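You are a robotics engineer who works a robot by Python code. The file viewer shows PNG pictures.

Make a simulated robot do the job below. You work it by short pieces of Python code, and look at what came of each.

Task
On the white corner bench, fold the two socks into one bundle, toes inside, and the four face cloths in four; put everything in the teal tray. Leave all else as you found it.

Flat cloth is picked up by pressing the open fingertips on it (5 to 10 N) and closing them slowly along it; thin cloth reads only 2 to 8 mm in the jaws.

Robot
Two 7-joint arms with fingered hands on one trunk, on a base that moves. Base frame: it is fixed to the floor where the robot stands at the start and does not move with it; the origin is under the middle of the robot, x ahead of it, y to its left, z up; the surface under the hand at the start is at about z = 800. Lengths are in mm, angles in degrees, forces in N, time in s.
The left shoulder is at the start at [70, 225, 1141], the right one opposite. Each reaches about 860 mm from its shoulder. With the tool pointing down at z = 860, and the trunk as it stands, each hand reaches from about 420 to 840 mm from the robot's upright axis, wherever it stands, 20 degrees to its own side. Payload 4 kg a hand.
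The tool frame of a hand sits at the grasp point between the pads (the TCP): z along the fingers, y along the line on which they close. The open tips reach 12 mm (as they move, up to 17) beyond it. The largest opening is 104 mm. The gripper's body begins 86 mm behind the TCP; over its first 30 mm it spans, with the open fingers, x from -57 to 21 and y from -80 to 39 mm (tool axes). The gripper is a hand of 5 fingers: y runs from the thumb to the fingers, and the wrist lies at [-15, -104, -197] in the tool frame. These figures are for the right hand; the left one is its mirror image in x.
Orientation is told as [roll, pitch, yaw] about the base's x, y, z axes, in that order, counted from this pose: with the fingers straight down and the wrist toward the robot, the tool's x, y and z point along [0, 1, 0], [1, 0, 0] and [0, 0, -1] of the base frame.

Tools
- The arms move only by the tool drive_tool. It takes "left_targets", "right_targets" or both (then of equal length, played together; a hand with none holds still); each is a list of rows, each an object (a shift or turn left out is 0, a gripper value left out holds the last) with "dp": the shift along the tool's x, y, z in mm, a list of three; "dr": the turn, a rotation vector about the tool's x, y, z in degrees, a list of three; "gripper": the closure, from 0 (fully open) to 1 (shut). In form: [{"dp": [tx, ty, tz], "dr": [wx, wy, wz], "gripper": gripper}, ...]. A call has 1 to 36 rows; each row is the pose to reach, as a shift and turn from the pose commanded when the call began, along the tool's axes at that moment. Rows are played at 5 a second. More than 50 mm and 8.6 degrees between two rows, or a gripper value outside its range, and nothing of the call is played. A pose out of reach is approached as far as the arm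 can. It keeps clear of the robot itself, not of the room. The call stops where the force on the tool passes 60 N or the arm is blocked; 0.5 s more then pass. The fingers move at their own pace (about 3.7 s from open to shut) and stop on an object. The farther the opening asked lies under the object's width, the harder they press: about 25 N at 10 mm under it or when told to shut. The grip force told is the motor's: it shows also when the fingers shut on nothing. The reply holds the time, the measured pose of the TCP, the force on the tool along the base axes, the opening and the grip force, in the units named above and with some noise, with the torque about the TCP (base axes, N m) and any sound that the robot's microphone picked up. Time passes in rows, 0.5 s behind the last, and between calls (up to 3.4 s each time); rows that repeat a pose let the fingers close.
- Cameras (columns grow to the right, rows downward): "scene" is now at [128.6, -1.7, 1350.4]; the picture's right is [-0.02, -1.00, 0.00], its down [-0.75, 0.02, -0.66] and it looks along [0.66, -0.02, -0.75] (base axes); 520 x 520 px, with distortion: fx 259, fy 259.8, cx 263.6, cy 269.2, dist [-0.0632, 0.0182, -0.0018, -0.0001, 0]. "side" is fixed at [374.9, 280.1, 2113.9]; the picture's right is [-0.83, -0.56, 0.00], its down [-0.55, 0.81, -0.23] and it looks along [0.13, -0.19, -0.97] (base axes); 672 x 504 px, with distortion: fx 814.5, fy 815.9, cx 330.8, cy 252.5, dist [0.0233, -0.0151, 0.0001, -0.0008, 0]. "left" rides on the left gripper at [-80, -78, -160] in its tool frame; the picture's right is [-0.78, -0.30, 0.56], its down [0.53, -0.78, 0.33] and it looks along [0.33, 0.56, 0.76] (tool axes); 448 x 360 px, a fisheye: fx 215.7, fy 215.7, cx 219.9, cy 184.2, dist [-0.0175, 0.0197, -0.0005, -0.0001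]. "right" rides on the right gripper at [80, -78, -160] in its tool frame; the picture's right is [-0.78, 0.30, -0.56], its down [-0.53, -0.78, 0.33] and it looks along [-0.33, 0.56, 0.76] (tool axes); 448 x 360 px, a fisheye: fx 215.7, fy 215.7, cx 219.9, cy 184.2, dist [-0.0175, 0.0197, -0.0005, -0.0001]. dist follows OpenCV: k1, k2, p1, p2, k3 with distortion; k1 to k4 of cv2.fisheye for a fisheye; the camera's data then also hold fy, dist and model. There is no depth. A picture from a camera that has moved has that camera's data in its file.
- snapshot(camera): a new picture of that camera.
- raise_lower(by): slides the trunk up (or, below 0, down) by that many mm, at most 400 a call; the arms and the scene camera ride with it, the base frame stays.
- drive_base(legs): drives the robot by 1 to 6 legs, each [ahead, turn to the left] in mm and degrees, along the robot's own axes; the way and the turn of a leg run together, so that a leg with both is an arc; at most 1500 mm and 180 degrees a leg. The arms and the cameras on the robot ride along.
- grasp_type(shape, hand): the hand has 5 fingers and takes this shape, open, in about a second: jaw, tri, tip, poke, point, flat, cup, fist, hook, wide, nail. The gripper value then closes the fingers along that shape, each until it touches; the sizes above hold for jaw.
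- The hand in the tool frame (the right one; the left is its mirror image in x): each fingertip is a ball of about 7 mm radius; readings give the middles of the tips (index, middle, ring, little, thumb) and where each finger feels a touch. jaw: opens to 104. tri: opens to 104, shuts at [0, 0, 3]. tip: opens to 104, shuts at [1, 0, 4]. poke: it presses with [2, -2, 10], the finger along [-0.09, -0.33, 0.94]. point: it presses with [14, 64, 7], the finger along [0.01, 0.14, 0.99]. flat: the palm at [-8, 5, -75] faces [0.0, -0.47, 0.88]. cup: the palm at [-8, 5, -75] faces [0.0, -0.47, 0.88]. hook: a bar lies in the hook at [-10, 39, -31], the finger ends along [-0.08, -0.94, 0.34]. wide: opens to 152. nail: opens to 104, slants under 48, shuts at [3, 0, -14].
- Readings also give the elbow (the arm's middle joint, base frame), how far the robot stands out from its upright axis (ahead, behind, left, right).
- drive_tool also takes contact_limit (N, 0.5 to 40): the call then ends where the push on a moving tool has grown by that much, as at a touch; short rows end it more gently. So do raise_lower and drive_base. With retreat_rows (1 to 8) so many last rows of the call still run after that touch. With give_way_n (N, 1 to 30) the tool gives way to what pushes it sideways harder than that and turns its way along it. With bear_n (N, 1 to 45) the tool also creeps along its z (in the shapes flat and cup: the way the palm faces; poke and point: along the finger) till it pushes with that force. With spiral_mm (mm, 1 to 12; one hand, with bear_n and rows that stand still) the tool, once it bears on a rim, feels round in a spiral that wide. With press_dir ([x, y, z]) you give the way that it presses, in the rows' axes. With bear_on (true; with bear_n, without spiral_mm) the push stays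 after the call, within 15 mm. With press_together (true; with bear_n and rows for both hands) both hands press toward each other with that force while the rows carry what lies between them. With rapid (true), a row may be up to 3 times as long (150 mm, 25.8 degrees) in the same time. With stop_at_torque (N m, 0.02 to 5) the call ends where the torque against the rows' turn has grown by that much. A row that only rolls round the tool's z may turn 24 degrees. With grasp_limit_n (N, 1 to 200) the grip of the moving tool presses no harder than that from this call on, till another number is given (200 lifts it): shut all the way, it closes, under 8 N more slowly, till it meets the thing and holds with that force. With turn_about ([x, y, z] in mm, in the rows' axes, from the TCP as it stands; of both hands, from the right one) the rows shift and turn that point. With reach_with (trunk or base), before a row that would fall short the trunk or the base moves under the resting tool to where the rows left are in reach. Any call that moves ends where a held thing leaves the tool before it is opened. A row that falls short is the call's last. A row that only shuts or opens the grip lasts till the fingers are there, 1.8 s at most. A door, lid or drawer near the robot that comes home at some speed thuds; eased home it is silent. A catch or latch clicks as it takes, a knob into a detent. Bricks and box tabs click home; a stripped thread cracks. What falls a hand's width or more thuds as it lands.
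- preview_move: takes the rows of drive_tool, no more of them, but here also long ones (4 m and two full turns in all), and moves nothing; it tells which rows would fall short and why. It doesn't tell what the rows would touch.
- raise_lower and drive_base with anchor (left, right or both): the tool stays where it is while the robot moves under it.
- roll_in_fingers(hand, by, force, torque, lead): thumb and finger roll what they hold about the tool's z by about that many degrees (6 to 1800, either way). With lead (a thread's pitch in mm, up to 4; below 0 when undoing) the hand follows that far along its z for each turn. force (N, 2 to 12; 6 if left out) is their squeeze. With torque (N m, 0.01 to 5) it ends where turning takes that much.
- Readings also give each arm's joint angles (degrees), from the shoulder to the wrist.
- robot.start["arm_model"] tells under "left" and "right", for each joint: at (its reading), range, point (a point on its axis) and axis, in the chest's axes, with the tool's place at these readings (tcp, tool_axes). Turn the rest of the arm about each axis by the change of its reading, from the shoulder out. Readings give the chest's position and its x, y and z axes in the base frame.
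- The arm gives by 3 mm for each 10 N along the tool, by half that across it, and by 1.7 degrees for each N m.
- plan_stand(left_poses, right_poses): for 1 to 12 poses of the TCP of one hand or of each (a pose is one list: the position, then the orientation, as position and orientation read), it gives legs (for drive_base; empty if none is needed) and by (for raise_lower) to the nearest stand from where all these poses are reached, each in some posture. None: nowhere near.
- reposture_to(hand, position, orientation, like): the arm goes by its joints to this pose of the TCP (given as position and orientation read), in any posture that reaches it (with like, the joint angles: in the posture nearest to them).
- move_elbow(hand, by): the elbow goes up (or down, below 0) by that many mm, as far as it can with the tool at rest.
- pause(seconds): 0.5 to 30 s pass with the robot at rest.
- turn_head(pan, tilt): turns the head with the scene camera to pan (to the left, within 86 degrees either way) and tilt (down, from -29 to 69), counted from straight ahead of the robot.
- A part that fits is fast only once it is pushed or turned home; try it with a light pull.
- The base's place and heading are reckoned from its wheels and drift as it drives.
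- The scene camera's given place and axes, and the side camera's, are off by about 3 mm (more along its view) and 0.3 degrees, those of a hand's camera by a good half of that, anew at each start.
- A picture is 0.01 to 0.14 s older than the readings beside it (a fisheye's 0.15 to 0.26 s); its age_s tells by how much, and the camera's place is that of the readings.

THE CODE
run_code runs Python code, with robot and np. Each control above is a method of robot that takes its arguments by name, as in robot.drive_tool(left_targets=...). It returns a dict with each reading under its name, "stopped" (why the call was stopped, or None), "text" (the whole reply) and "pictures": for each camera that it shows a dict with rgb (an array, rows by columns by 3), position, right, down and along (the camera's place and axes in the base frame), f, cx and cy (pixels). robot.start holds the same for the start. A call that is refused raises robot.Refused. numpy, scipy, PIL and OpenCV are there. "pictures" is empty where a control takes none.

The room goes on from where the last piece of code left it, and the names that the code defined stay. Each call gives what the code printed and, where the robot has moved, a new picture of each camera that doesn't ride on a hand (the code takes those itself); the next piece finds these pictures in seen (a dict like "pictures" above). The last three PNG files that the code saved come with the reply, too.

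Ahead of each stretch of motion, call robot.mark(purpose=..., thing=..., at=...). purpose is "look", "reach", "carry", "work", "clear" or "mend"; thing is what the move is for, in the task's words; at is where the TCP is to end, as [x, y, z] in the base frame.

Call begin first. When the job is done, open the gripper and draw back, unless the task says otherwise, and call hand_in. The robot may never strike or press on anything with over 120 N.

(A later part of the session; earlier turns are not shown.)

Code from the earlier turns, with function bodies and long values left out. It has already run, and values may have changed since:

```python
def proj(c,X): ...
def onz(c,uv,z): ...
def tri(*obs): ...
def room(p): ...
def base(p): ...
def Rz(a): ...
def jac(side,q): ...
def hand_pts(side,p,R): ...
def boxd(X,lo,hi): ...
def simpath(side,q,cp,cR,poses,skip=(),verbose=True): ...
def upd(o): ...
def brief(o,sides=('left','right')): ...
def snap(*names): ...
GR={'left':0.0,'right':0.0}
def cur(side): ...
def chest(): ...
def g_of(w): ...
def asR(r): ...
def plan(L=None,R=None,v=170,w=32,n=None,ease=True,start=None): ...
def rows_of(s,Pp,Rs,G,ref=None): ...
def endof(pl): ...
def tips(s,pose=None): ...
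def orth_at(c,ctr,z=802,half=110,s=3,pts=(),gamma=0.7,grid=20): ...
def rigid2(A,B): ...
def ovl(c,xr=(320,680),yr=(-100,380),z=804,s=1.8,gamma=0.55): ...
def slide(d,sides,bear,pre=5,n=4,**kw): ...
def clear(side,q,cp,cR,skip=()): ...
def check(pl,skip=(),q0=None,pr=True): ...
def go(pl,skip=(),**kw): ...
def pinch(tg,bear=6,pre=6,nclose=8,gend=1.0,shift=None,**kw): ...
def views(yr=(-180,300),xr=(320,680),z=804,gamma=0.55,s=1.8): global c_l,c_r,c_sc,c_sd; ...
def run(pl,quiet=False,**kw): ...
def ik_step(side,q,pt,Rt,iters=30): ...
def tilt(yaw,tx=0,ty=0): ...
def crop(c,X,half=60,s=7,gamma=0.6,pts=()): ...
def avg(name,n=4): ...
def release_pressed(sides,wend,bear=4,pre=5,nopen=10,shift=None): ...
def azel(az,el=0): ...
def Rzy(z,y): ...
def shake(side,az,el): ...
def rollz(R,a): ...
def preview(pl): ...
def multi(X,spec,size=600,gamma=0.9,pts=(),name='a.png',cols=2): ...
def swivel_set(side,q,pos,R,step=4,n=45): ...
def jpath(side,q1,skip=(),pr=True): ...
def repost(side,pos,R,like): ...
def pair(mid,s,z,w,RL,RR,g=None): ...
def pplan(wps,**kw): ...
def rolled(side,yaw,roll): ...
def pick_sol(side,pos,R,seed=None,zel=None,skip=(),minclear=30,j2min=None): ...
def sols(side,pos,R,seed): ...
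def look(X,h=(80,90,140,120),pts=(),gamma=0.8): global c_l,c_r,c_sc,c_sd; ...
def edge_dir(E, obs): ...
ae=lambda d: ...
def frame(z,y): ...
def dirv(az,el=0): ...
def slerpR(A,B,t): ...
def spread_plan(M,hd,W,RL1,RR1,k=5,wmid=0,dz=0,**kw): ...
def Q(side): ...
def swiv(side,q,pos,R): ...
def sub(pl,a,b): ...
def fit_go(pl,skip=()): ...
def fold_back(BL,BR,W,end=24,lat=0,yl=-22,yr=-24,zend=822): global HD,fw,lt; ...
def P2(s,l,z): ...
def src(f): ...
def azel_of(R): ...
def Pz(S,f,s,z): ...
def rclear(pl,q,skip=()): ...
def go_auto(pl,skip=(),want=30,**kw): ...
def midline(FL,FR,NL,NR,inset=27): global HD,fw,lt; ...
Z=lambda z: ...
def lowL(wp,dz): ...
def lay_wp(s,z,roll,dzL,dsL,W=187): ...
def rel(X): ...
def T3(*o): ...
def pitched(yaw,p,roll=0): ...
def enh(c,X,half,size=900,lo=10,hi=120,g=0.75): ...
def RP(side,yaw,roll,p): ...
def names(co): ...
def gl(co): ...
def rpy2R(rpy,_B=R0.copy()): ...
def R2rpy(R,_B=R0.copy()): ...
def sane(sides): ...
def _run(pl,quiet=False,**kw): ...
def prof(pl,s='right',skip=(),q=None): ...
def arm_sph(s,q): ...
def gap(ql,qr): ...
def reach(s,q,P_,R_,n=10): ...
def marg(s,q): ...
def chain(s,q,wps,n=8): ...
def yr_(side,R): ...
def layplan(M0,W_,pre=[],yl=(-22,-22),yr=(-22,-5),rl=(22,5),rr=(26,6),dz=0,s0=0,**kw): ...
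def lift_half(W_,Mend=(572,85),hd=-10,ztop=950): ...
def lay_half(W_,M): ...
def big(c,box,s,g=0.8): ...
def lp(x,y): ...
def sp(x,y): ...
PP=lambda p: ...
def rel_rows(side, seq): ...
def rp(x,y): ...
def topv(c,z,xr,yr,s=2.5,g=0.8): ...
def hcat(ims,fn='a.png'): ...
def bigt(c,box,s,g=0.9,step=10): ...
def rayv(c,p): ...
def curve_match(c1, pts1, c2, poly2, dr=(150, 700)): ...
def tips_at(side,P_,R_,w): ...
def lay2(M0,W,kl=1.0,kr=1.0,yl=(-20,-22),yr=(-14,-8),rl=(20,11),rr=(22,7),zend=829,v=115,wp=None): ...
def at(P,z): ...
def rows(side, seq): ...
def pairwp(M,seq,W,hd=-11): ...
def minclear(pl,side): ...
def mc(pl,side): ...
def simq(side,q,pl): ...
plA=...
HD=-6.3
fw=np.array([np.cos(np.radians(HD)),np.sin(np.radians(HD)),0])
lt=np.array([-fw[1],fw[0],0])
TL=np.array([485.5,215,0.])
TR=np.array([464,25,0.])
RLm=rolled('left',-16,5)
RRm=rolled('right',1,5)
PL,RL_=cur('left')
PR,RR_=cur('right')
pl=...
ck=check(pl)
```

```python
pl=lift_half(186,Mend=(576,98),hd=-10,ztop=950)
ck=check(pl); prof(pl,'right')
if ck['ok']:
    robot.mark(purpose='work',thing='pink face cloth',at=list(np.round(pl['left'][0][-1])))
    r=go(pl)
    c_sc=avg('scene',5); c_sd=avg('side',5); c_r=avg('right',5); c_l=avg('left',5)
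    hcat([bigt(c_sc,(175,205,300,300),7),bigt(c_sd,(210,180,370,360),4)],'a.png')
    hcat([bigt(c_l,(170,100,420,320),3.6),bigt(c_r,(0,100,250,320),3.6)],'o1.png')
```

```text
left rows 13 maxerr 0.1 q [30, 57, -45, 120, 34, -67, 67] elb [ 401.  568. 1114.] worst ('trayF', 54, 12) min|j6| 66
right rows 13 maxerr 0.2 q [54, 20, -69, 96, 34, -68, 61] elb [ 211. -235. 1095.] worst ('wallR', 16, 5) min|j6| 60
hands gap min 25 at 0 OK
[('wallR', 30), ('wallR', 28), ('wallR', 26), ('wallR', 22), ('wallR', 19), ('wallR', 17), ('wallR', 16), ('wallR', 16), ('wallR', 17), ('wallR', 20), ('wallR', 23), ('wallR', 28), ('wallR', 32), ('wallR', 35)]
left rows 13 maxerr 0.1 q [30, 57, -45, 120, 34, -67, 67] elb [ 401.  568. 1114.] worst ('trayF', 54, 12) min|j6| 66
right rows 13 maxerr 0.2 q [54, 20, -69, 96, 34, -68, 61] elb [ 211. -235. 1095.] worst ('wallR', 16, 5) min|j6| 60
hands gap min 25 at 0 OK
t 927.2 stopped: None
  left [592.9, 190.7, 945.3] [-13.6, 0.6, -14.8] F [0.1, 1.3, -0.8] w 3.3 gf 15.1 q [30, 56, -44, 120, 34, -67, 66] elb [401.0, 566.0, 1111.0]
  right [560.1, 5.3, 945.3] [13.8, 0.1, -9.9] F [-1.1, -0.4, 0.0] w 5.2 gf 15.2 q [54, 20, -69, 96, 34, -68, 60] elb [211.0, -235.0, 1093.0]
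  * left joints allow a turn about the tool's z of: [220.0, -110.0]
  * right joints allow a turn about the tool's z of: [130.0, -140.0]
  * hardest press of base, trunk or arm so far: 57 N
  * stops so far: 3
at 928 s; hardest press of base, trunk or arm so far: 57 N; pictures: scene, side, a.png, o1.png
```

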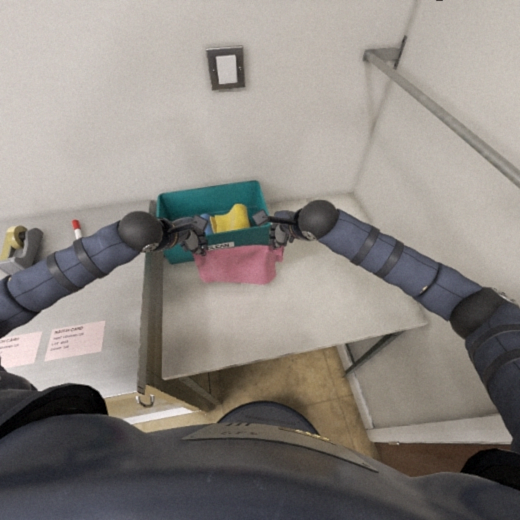

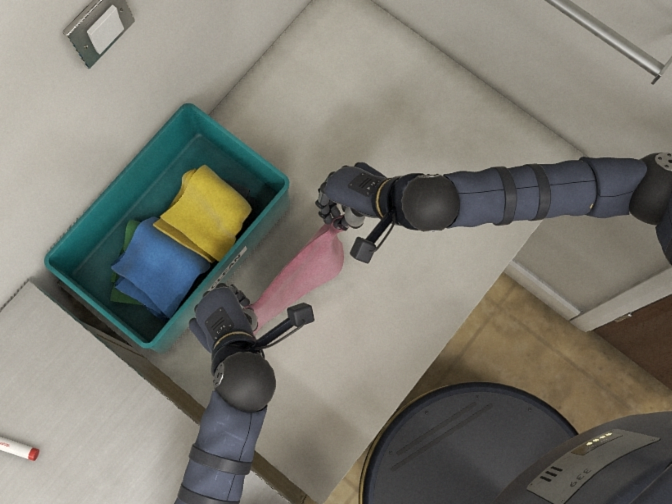

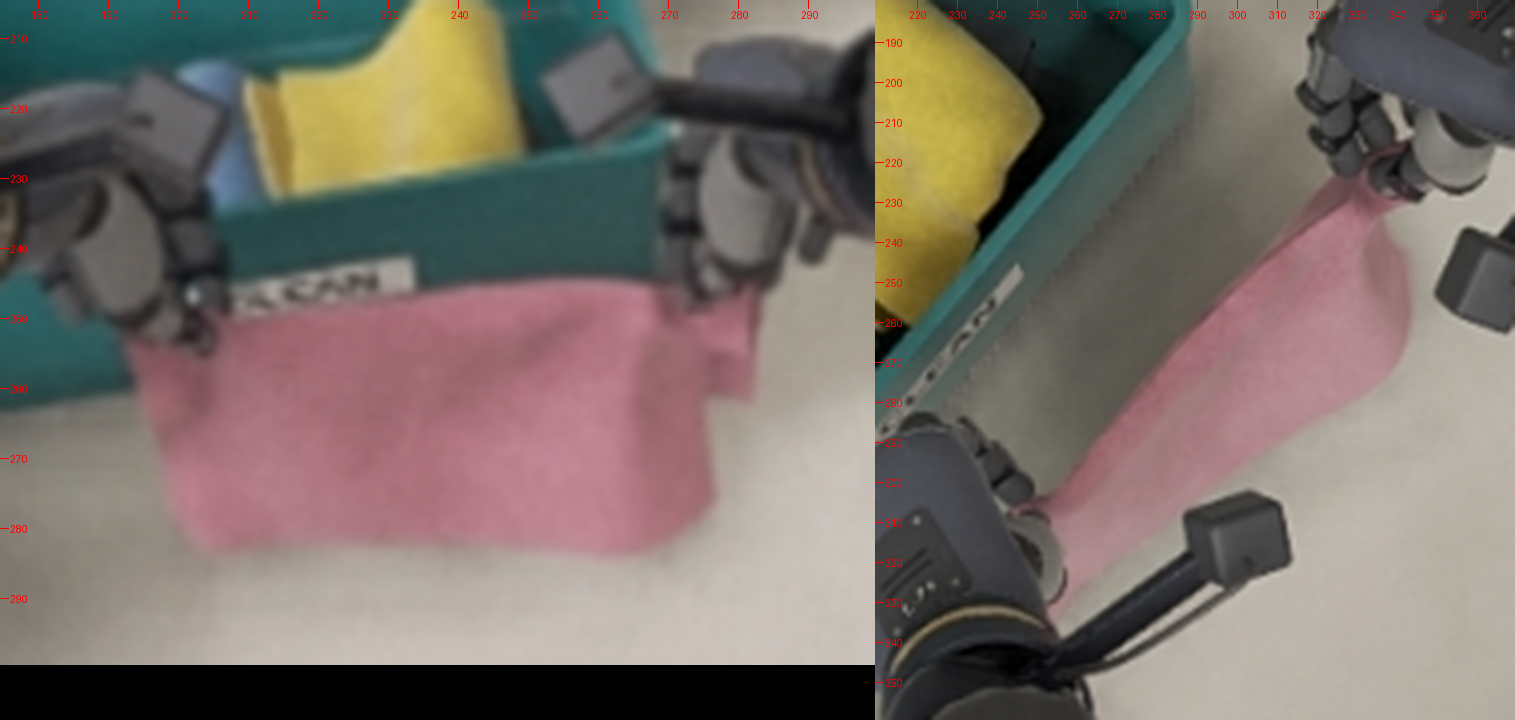

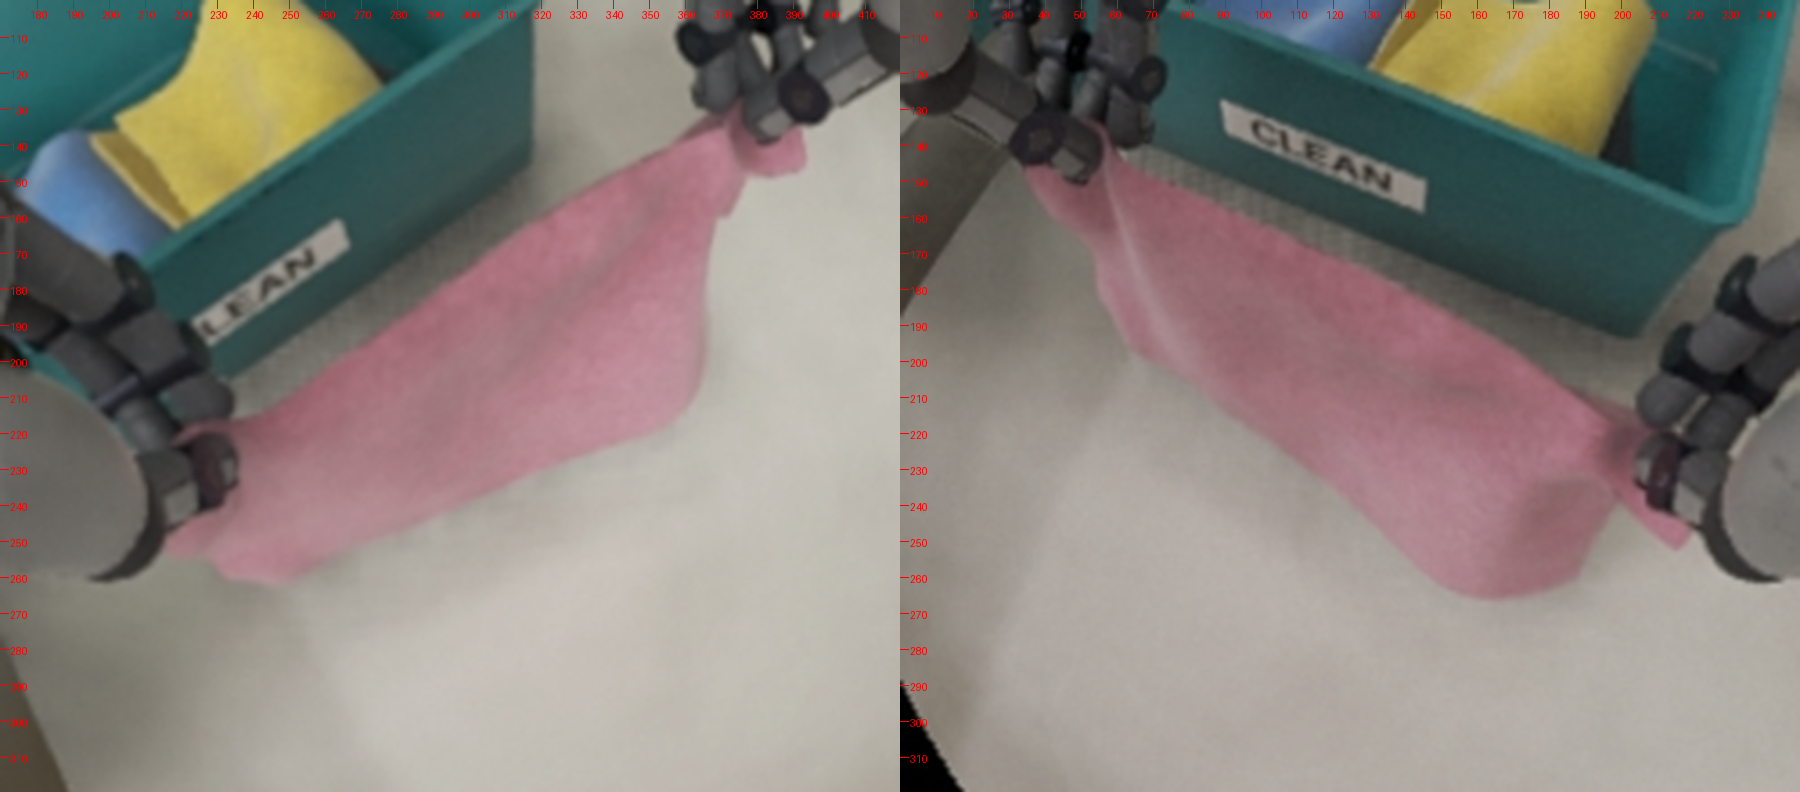

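```python
for nm,obs in [('NR vertex',[(c_sc,(277,275)),(c_r,(188,260))]),('FR',[(c_sc,(282,262)),(c_r,(215,252.5)),(c_l,(370,160))]),('NR bend',[(c_sc,(265,283.5)),(c_r,(160,266)),(c_l,(354,218))]),('NL',[(c_sc,(199,278)),(c_l,(230,259))]),('NL2',[(c_sc,(204,283.5)),(c_l,(246,262)),(c_r,(65,198))])]:
    X,e=tri(*obs); print(nm,np.round(X),np.round(e,1))
hcat([bigt(c_sc,(250,238,300,290),14,0.9),bigt(c_r,(150,200,240,280),9,0.9)],'a.png')
hcat([bigt(c_sc,(185,240,235,292),14,0.9),bigt(c_l,(195,200,285,280),9,0.9)],'o1.png')
```

```text
NR vertex [543.  -2. 822.] [0.6 1.2]
FR [564. -27. 844.] [1.4 5.6 3.2]
NR bend [531.  38. 800.] [2.  3.8 5. ]
NL [604. 226. 812.] [1.  1.9]
NL2 [586. 212. 798.] [0.7 2.3 3.6]
at 928 s; hardest press of base, trunk or arm so far: 57 N; pictures: a.png, o1.png
```

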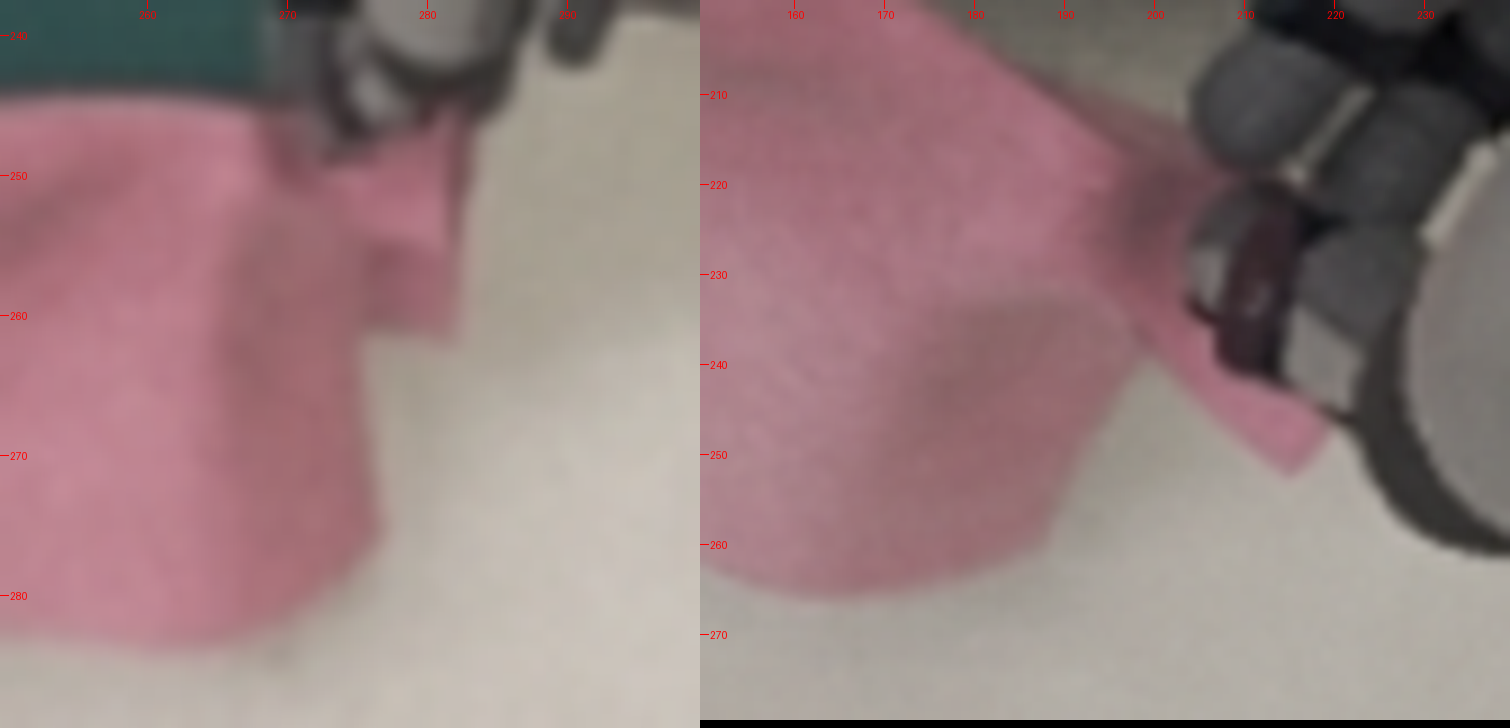

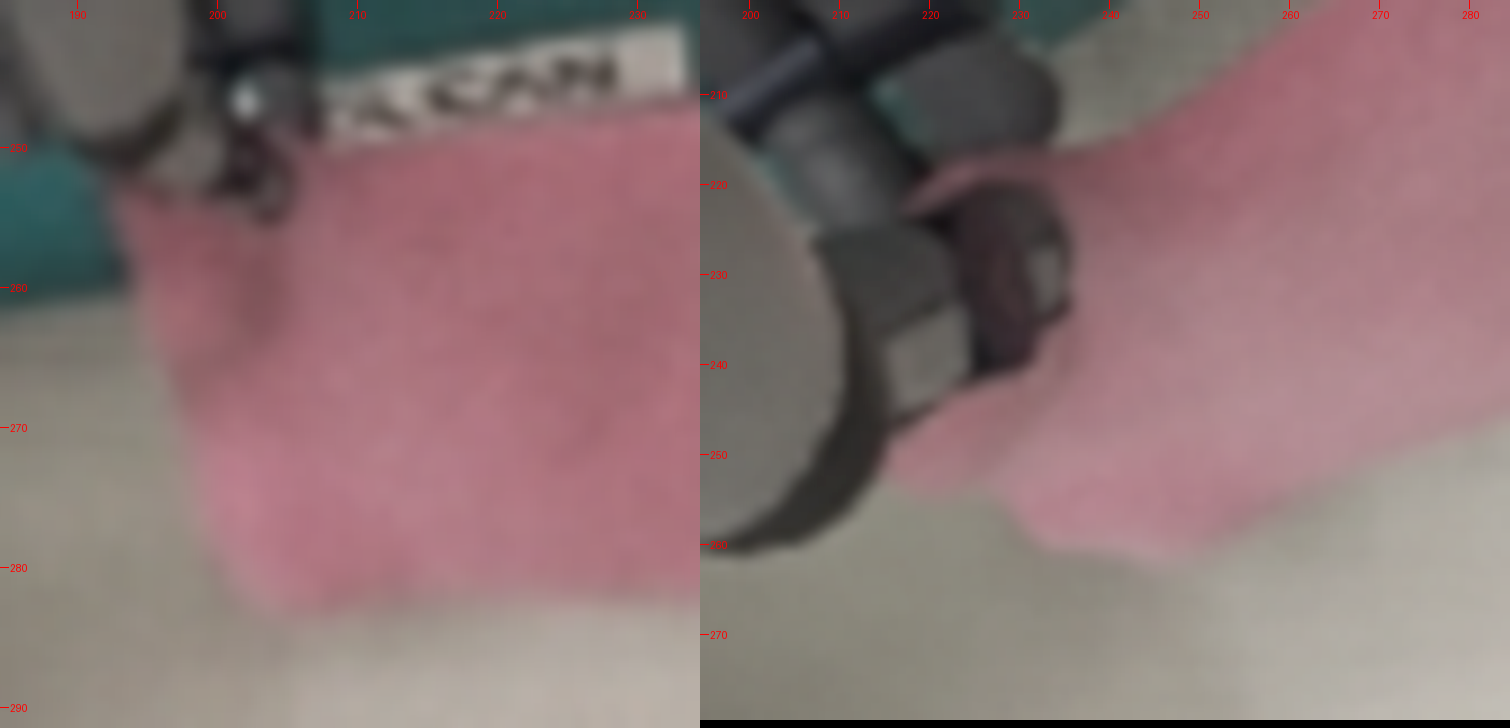

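```python
PL,_=cur('left'); PR,_=cur('right'); Mc=(PL+PR)/2
seq=[(-20,1,941,-16,13,-10,13),(-48,2,923,-17,12,-10,11),(-84,2,897,-18,10,-10,9),(-117,2,865,-19,8,-9,7),(-140,2,839,-20,7,-9,6),(-154,2,826,-20,7,-9,6)]
L,R=pairwp(Mc,seq,186,-10)
pl=plan(L=L,R=R,v=90)
robot.mark(purpose='work',thing='pink face cloth',at=list(np.round(L[-1][0])))
r=go(pl)
views(yr=(-70,330),xr=(330,650),gamma=1.0,s=2.2)
```

```text
left rows 13 maxerr 0.1 q [6, 56, -56, 129, -1, -65, 79] elb [ 329.  595. 1077.] worst ('trayF', 55, 0) min|j6| 65
right rows 13 maxerr 0.2 q [37, 27, -82, 112, 7, -72, 74] elb [ 124. -239. 1032.] worst ('wallR', 23, 7) min|j6| 68
hands gap min 21 at 11 OK
t 931.6 stopped: None
  left [441.1, 217.1, 825.2] [-7.3, -0.1, -19.9] F [0.9, 2.1, -0.4] w 3.0 gf 14.9 q [5, 55, -56, 129, -2, -65, 79] elb [327.0, 594.0, 1074.0]
  right [408.8, 35.8, 827.0] [6.1, 0.3, -8.9] F [0.4, -0.5, -0.5] w 5.2 gf 15.4 q [36, 27, -82, 113, 7, -73, 73] elb [123.0, -238.0, 1030.0]
  * left joints allow a turn about the tool's z of: [60.0, -90.0]
  * right joints allow a turn about the tool's z of: [60.0, -60.0]
  * hardest press of base, trunk or arm so far: 57 N
  * stops so far: 3
at 932 s; hardest press of base, trunk or arm so far: 57 N; pictures: scene, side, hands.png, o1.png
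```

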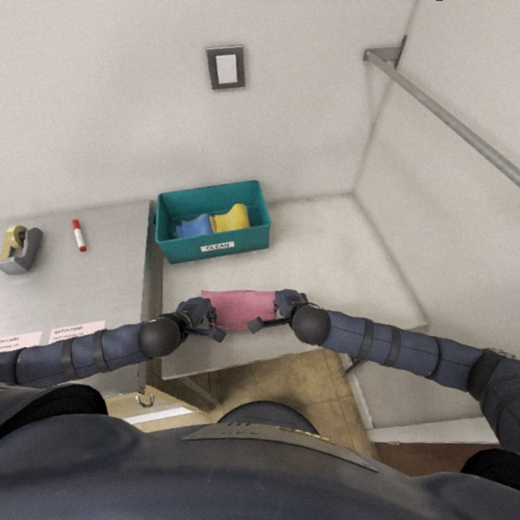

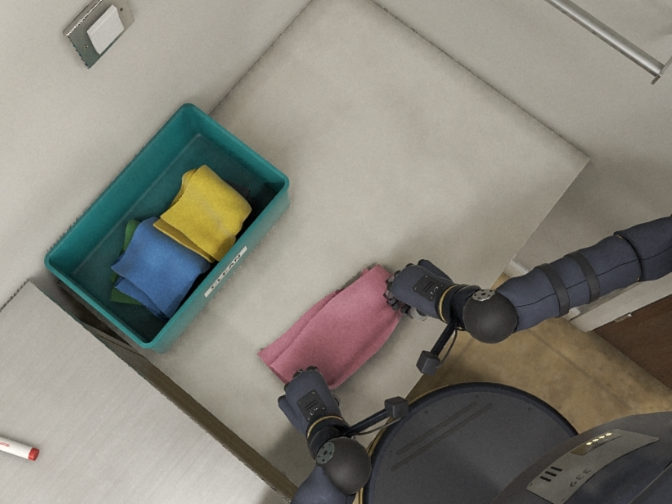

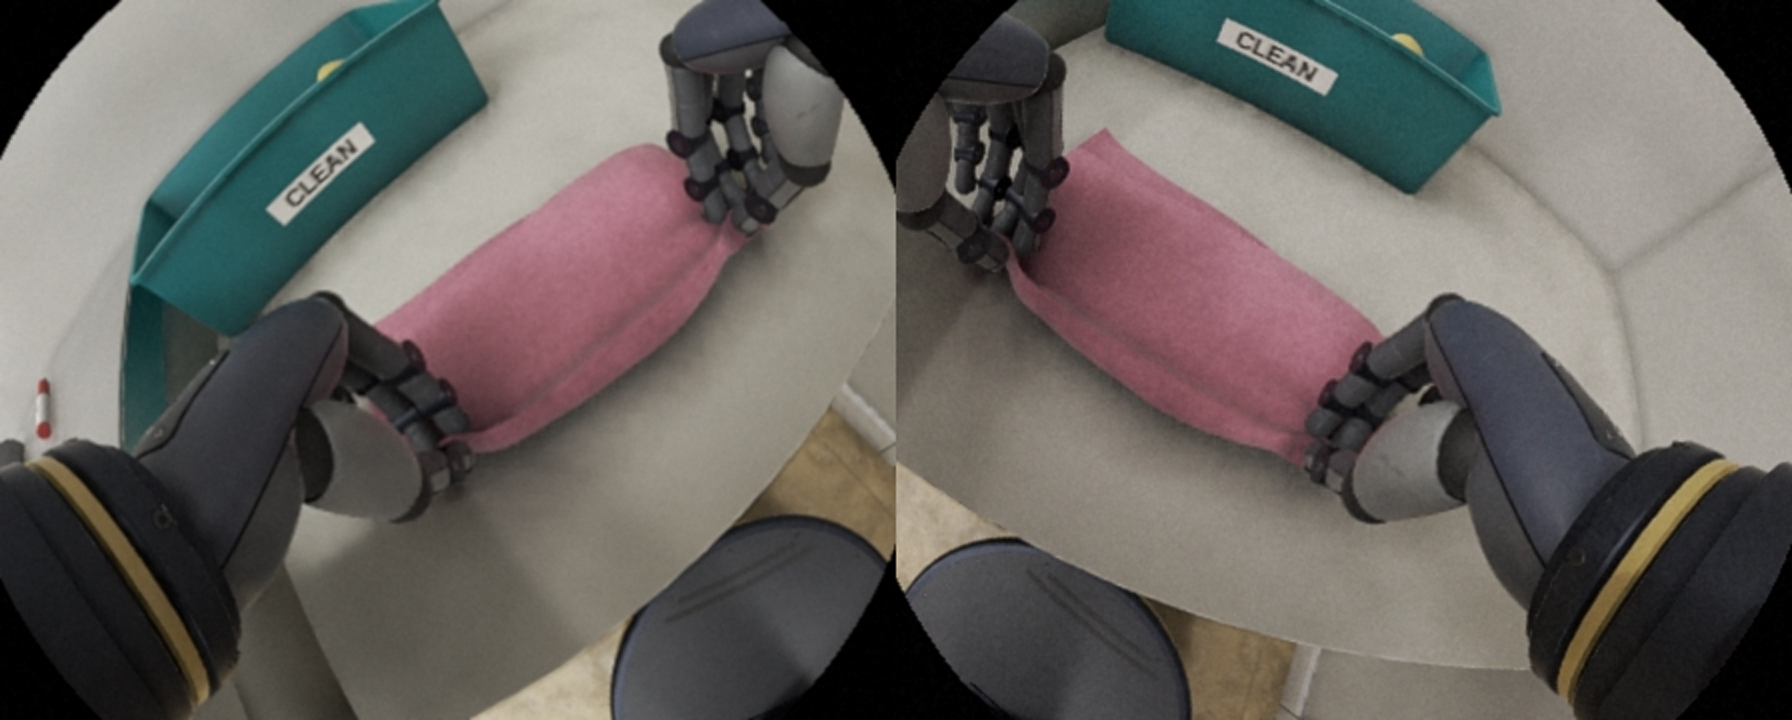

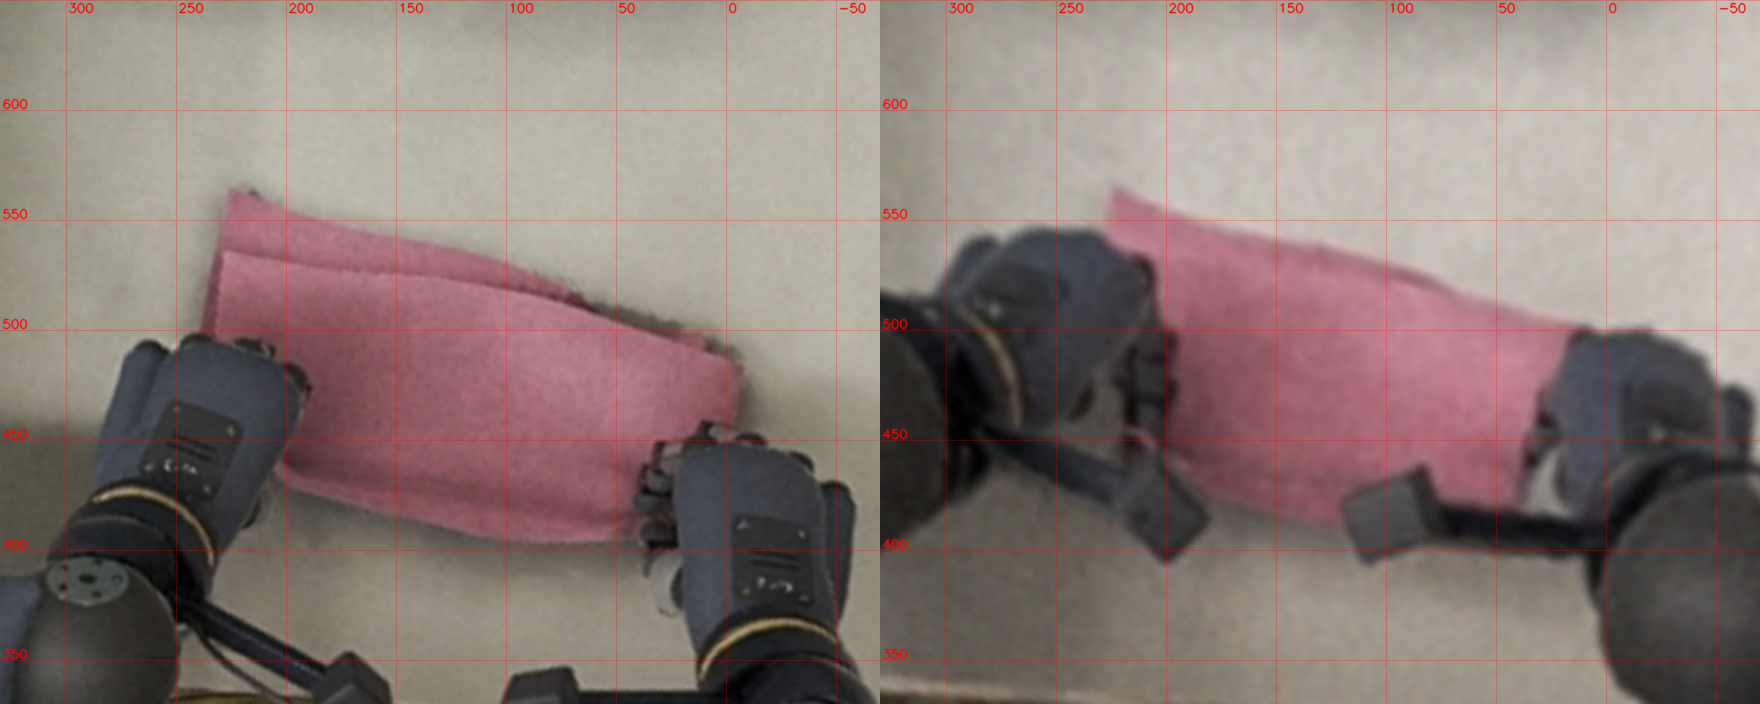

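```python
import inspect
print(cur('left'), cur('right'))
print(HD, fw, lt)
```

```text
(array([441.1, 217.1, 825.2]), array([[ 0.33782911,  0.94028669, -0.04162238],
       [ 0.93259108, -0.34037903, -0.1200666 ],
       [-0.12706442,  0.00174533, -0.99189293]])) (array([408.8,  35.8, 827. ]), array([[ 0.1543841 ,  0.98794632,  0.01129652],
       [ 0.9822799 , -0.15470827,  0.10579011],
       [ 0.10626261, -0.00523596, -0.99432431]]))
-6.3 [ 0.99396096 -0.10973431  0.        ] [0.10973431 0.99396096 0.        ]
at 932 s; hardest press of base, trunk or arm so far: 57 N; pictures: none, as the robot has not moved
```

```python
views(yr=(-120,330),xr=(330,680))
print(Q('left'),Q('right'),GR)
look([490,20,805],h=(70,70,0,110),gamma=0.7)
```

```text
[  5.4  55.4 -55.5 129.1  -1.6 -64.7  79.4] [ 36.2  26.9 -81.6 112.6   7.2 -72.6  73.1] {'left': 1.0, 'right': 1.0}
at 932 s; hardest press of base, trunk or arm so far: 57 N; pictures: hands.png, o1.png, a.png
```

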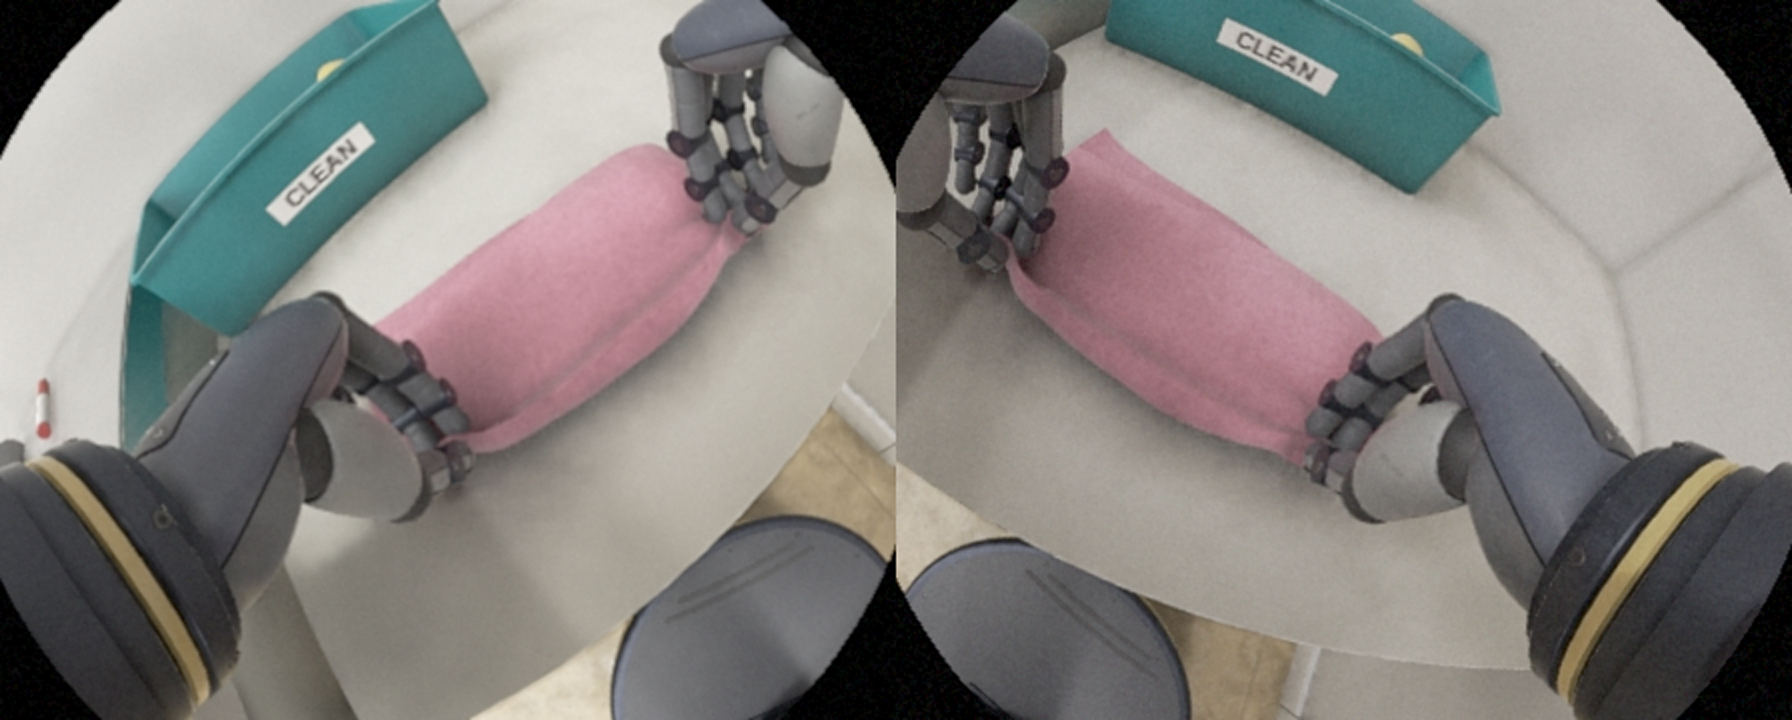

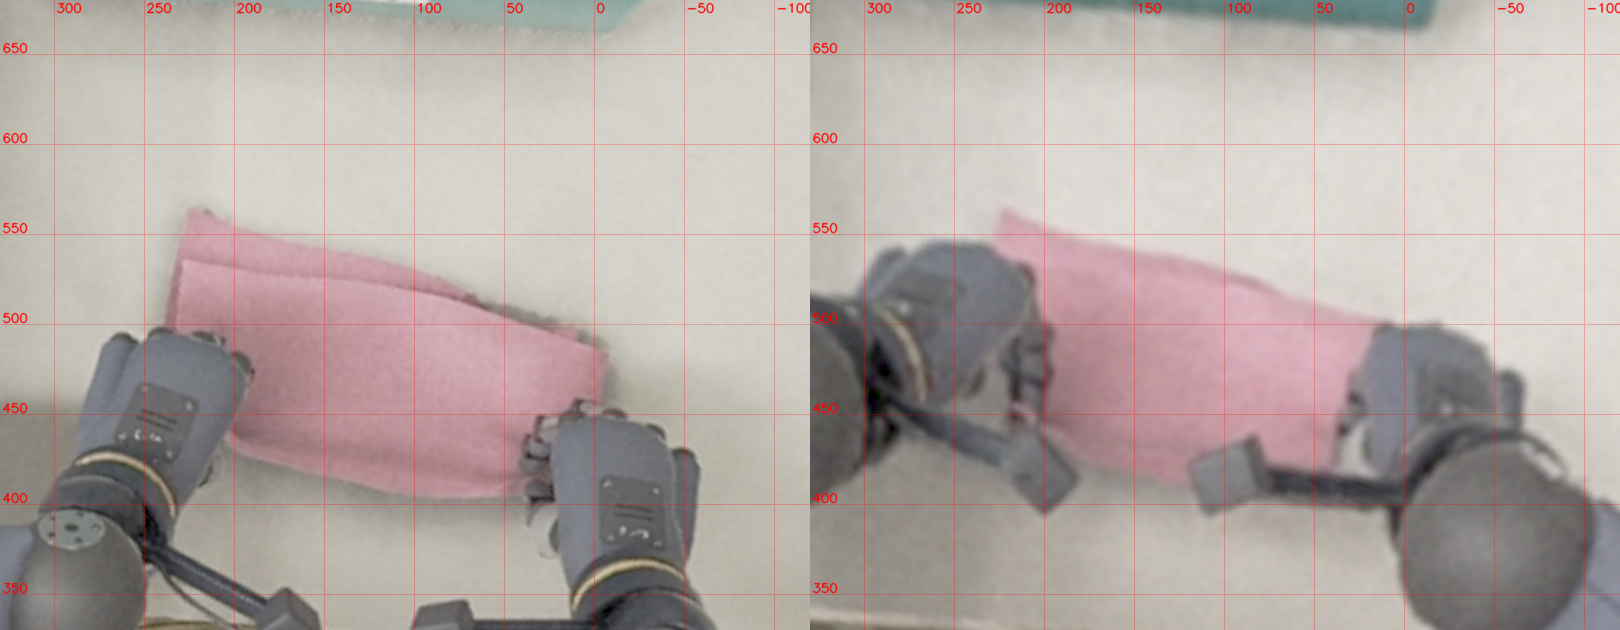

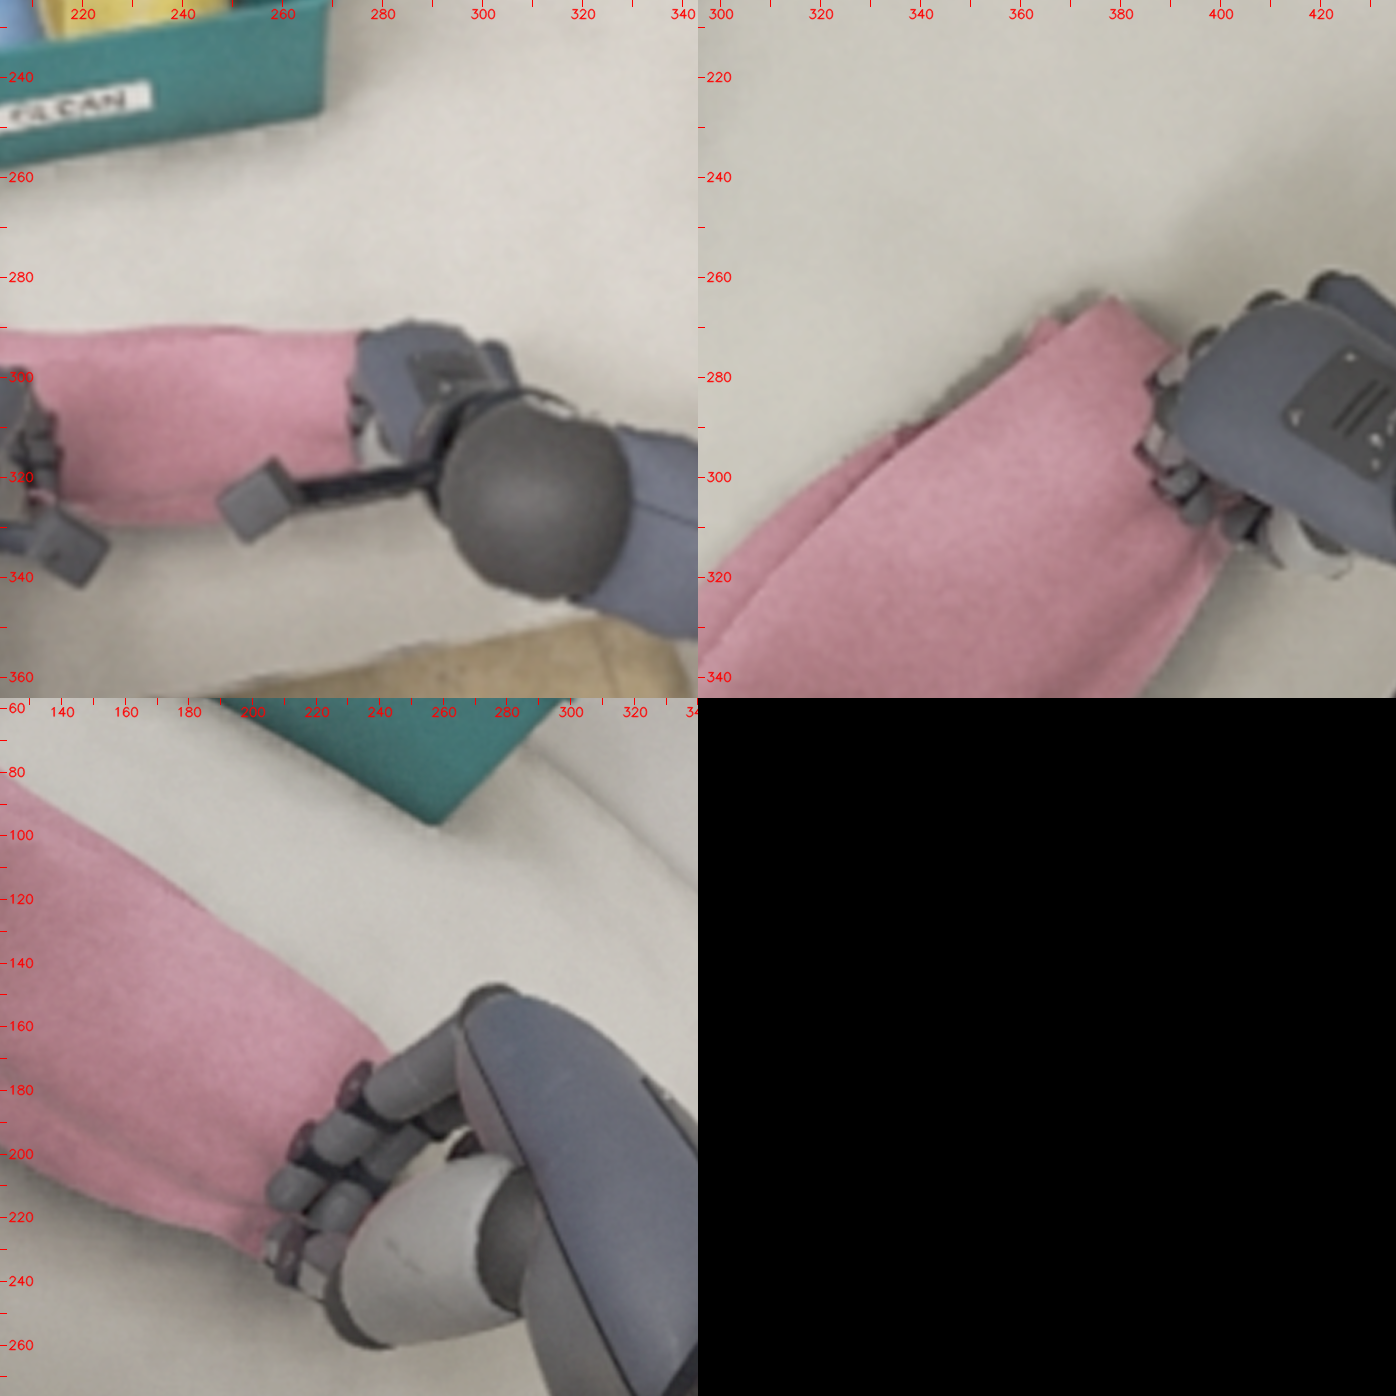

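```python
c_l=avg('left',10); c_sd=avg('side',10); c_r=avg('right',10)
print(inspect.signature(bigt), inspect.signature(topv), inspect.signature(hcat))
u=proj(c_l,np.array([[480.,20,810]]))[0]; print(u)
a=bigt(c_l,(int(u[0])-55,int(u[1])-35,int(u[0])+45,int(u[1])+55),8,0.9)
u=proj(c_sd,np.array([[490.,35,805]]))[0]; print(u)
b=bigt(c_sd,(int(u[0])-45,int(u[1])-40,int(u[0])+45,int(u[1])+50),8,0.9)
hcat([a,b],'b.png')
```

```text
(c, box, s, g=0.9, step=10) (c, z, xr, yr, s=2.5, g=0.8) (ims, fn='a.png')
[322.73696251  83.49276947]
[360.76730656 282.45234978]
at 932 s; hardest press of base, trunk or arm so far: 57 N; pictures: b.png
```

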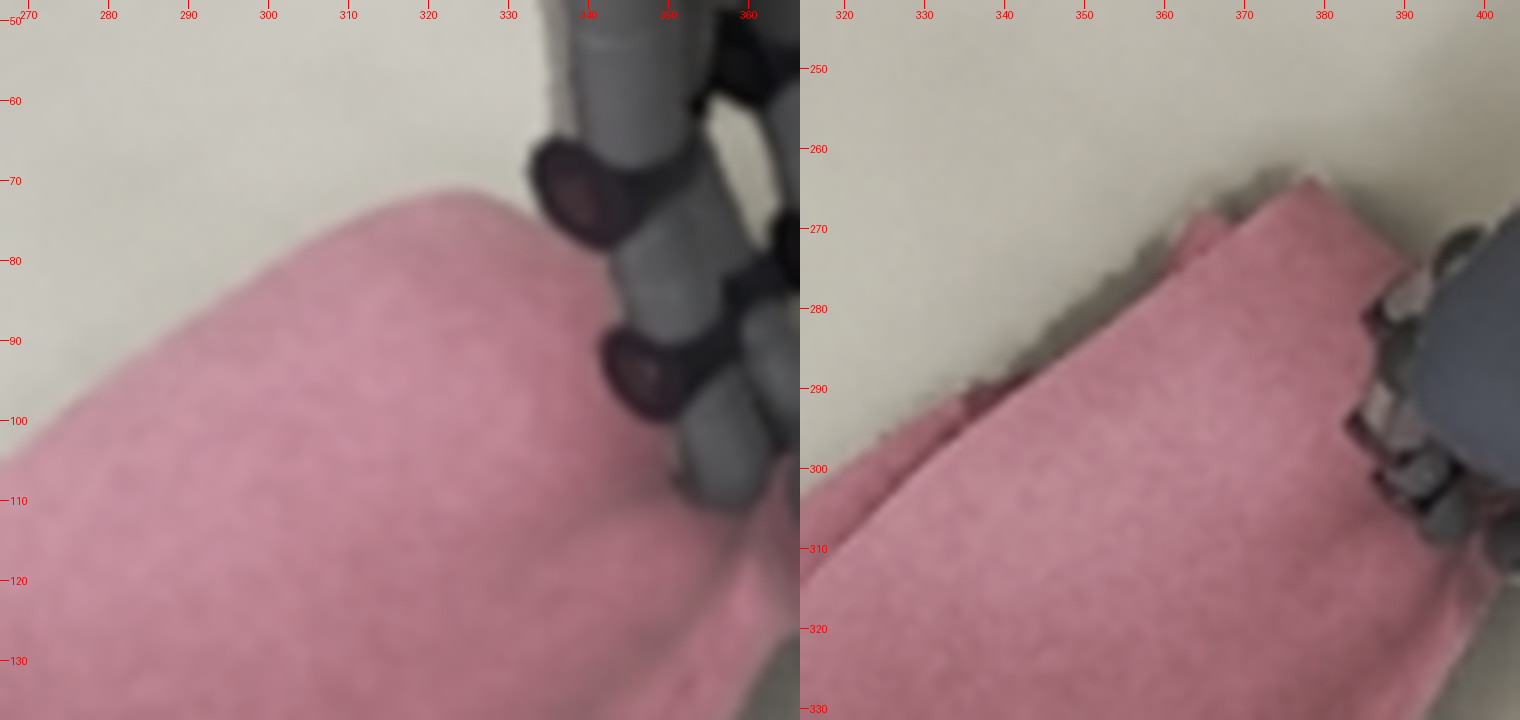

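```python
for uv in [(335,75),(324,71),(310,75),(300,80.5),(280,95),(270,104)]:
    out=[]
    for z in (805,812,820,828,836):
        X=onz(c_l,uv,z); X=np.array(X).reshape(-1)
        out.append((X[:2].round().astype(int).tolist(),proj(c_sd,X[None])[0].round().astype(int).tolist()))
    print(uv,out)
for uv in [(378,264),(365,268),(360,275),(350,283),(335,293)]:
    print(uv,[np.array(onz(c_sd,uv,z)).reshape(-1)[:2].round().tolist() for z in (803,815,830)])
print(c_l['position'],c_r['position'])
```

```text
(335, 75) [([479, -8], [381, 265]), ([474, -1], [381, 269]), ([468, 8], [382, 274]), ([463, 16], [382, 279]), ([457, 24], [382, 285])]
(324, 71) [([496, -8], [372, 259]), ([490, -1], [373, 264]), ([484, 8], [373, 269]), ([478, 16], [374, 274]), ([472, 24], [375, 280])]
(310, 75) [([508, 9], [360, 264]), ([502, 16], [361, 268]), ([495, 23], [362, 273]), ([489, 31], [363, 278]), ([482, 38], [365, 283])]
(300, 80.5) [([514, 25], [352, 270]), ([507, 31], [353, 274]), ([500, 38], [355, 279]), ([493, 45], [356, 284]), ([486, 52], [357, 289])]
(280, 95) [([520, 61], [337, 285]), ([514, 65], [338, 289]), ([506, 71], [340, 293]), ([499, 76], [342, 297]), ([492, 82], [344, 302])]
(270, 104) [([521, 80], [330, 294]), ([515, 84], [332, 298]), ([507, 88], [334, 302]), ([500, 93], [336, 306]), ([493, 97], [338, 310])]
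(378, 264) [[484.0, -7.0], [483.0, -4.0], [482.0, -1.0]]
(365, 268) [[498.0, 11.0], [497.0, 13.0], [495.0, 16.0]]
(360, 275) [[498.0, 25.0], [497.0, 27.0], [496.0, 30.0]]
(350, 283) [[504.0, 45.0], [503.0, 47.0], [502.0, 50.0]]
(335, 293) [[515.0, 73.0], [514.0, 75.0], [513.0, 77.0]]
[348.4 187.6 993.3] [341.3 109.6 995. ]
at 932 s; hardest press of base, trunk or arm so far: 57 N; pictures: none, as the robot has not moved
```

```python
HD=-10; fw=dirv(HD); lt=dirv(HD+90)
pL,RL=cur('left'); pR,RR_=cur('right')
plL=rows('left',[(3,pL-fw*5,RL,g_of(20)),(7,at(pL-fw*16,827),RL,g_of(42)),(8,at(pL-fw*17,842),RL,g_of(46)),(10,at(pL-fw*12,880),RL,g_of(56))])
plR=rows('right',[(3,pR-fw*8,RR_,g_of(20)),(7,at(pR-fw*26,828),RR_,g_of(42)),(8,at(pR-fw*26,843),RR_,g_of(44)),(10,at(pR-fw*14-lt*6,880),rolled('right',-14,6),g_of(46))])
pl={'left':plL,'right':plR}
r=check(pl); prof(pl,'right')
```

```text
left rows 10 maxerr 0.0 q [7, 59, -53, 139, 3, -73, 79] elb [ 336.  603. 1090.] worst ('counter', 72, 0) min|j6| 65
right rows 10 maxerr 0.0 q [37, 27, -79, 122, 8, -85, 76] elb [ 126. -242. 1035.] worst ('wallR', 18, 7) min|j6| 73
hands gap min 20 at 8 OK
[('wallR', 25), ('wallR', 24), ('wallR', 24), ('wallR', 23), ('wallR', 23), ('wallR', 22), ('wallR', 21), ('wallR', 20), ('wallR', 18), ('wallR', 20), ('wallR', 22)]
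at 932 s; hardest press of base, trunk or arm so far: 57 N; pictures: none, as the robot has not moved
```

```python
robot.mark(purpose='clear',thing='pink face cloth',at=[float(x) for x in plL[0][-1].round()])
o=go(pl)
views(yr=(-120,330),xr=(330,680))
```

```text
left rows 10 maxerr 0.0 q [7, 59, -53, 139, 3, -73, 79] elb [ 336.  603. 1090.] worst ('counter', 72, 0) min|j6| 65
right rows 10 maxerr 0.0 q [37, 27, -79, 122, 8, -85, 76] elb [ 126. -242. 1035.] worst ('wallR', 18, 7) min|j6| 73
hands gap min 20 at 8 OK
t 934.4 stopped: None
  left [429.2, 219.0, 880.3] [-7.2, -0.1, -19.9] F [-0.1, 2.3, -1.6] w 54.4 gf 0.0 q [8, 59, -54, 139, 3, -73, 79] elb [337.0, 602.0, 1091.0]
  right [393.7, 32.3, 879.6] [5.8, -0.2, -14.2] F [0.3, -1.9, -0.8] w 45.5 gf 0.1 q [38, 27, -80, 122, 8, -85, 77] elb [128.0, -243.0, 1037.0]
  * left joints allow a turn about the tool's z of: [60.0, -50.0]
  * right joints allow a turn about the tool's z of: [40.0, -250.0]
  * hardest press of base, trunk or arm so far: 57 N
  * stops so far: 3
at 934 s; hardest press of base, trunk or arm so far: 57 N; pictures: scene, side, hands.png, o1.png
```

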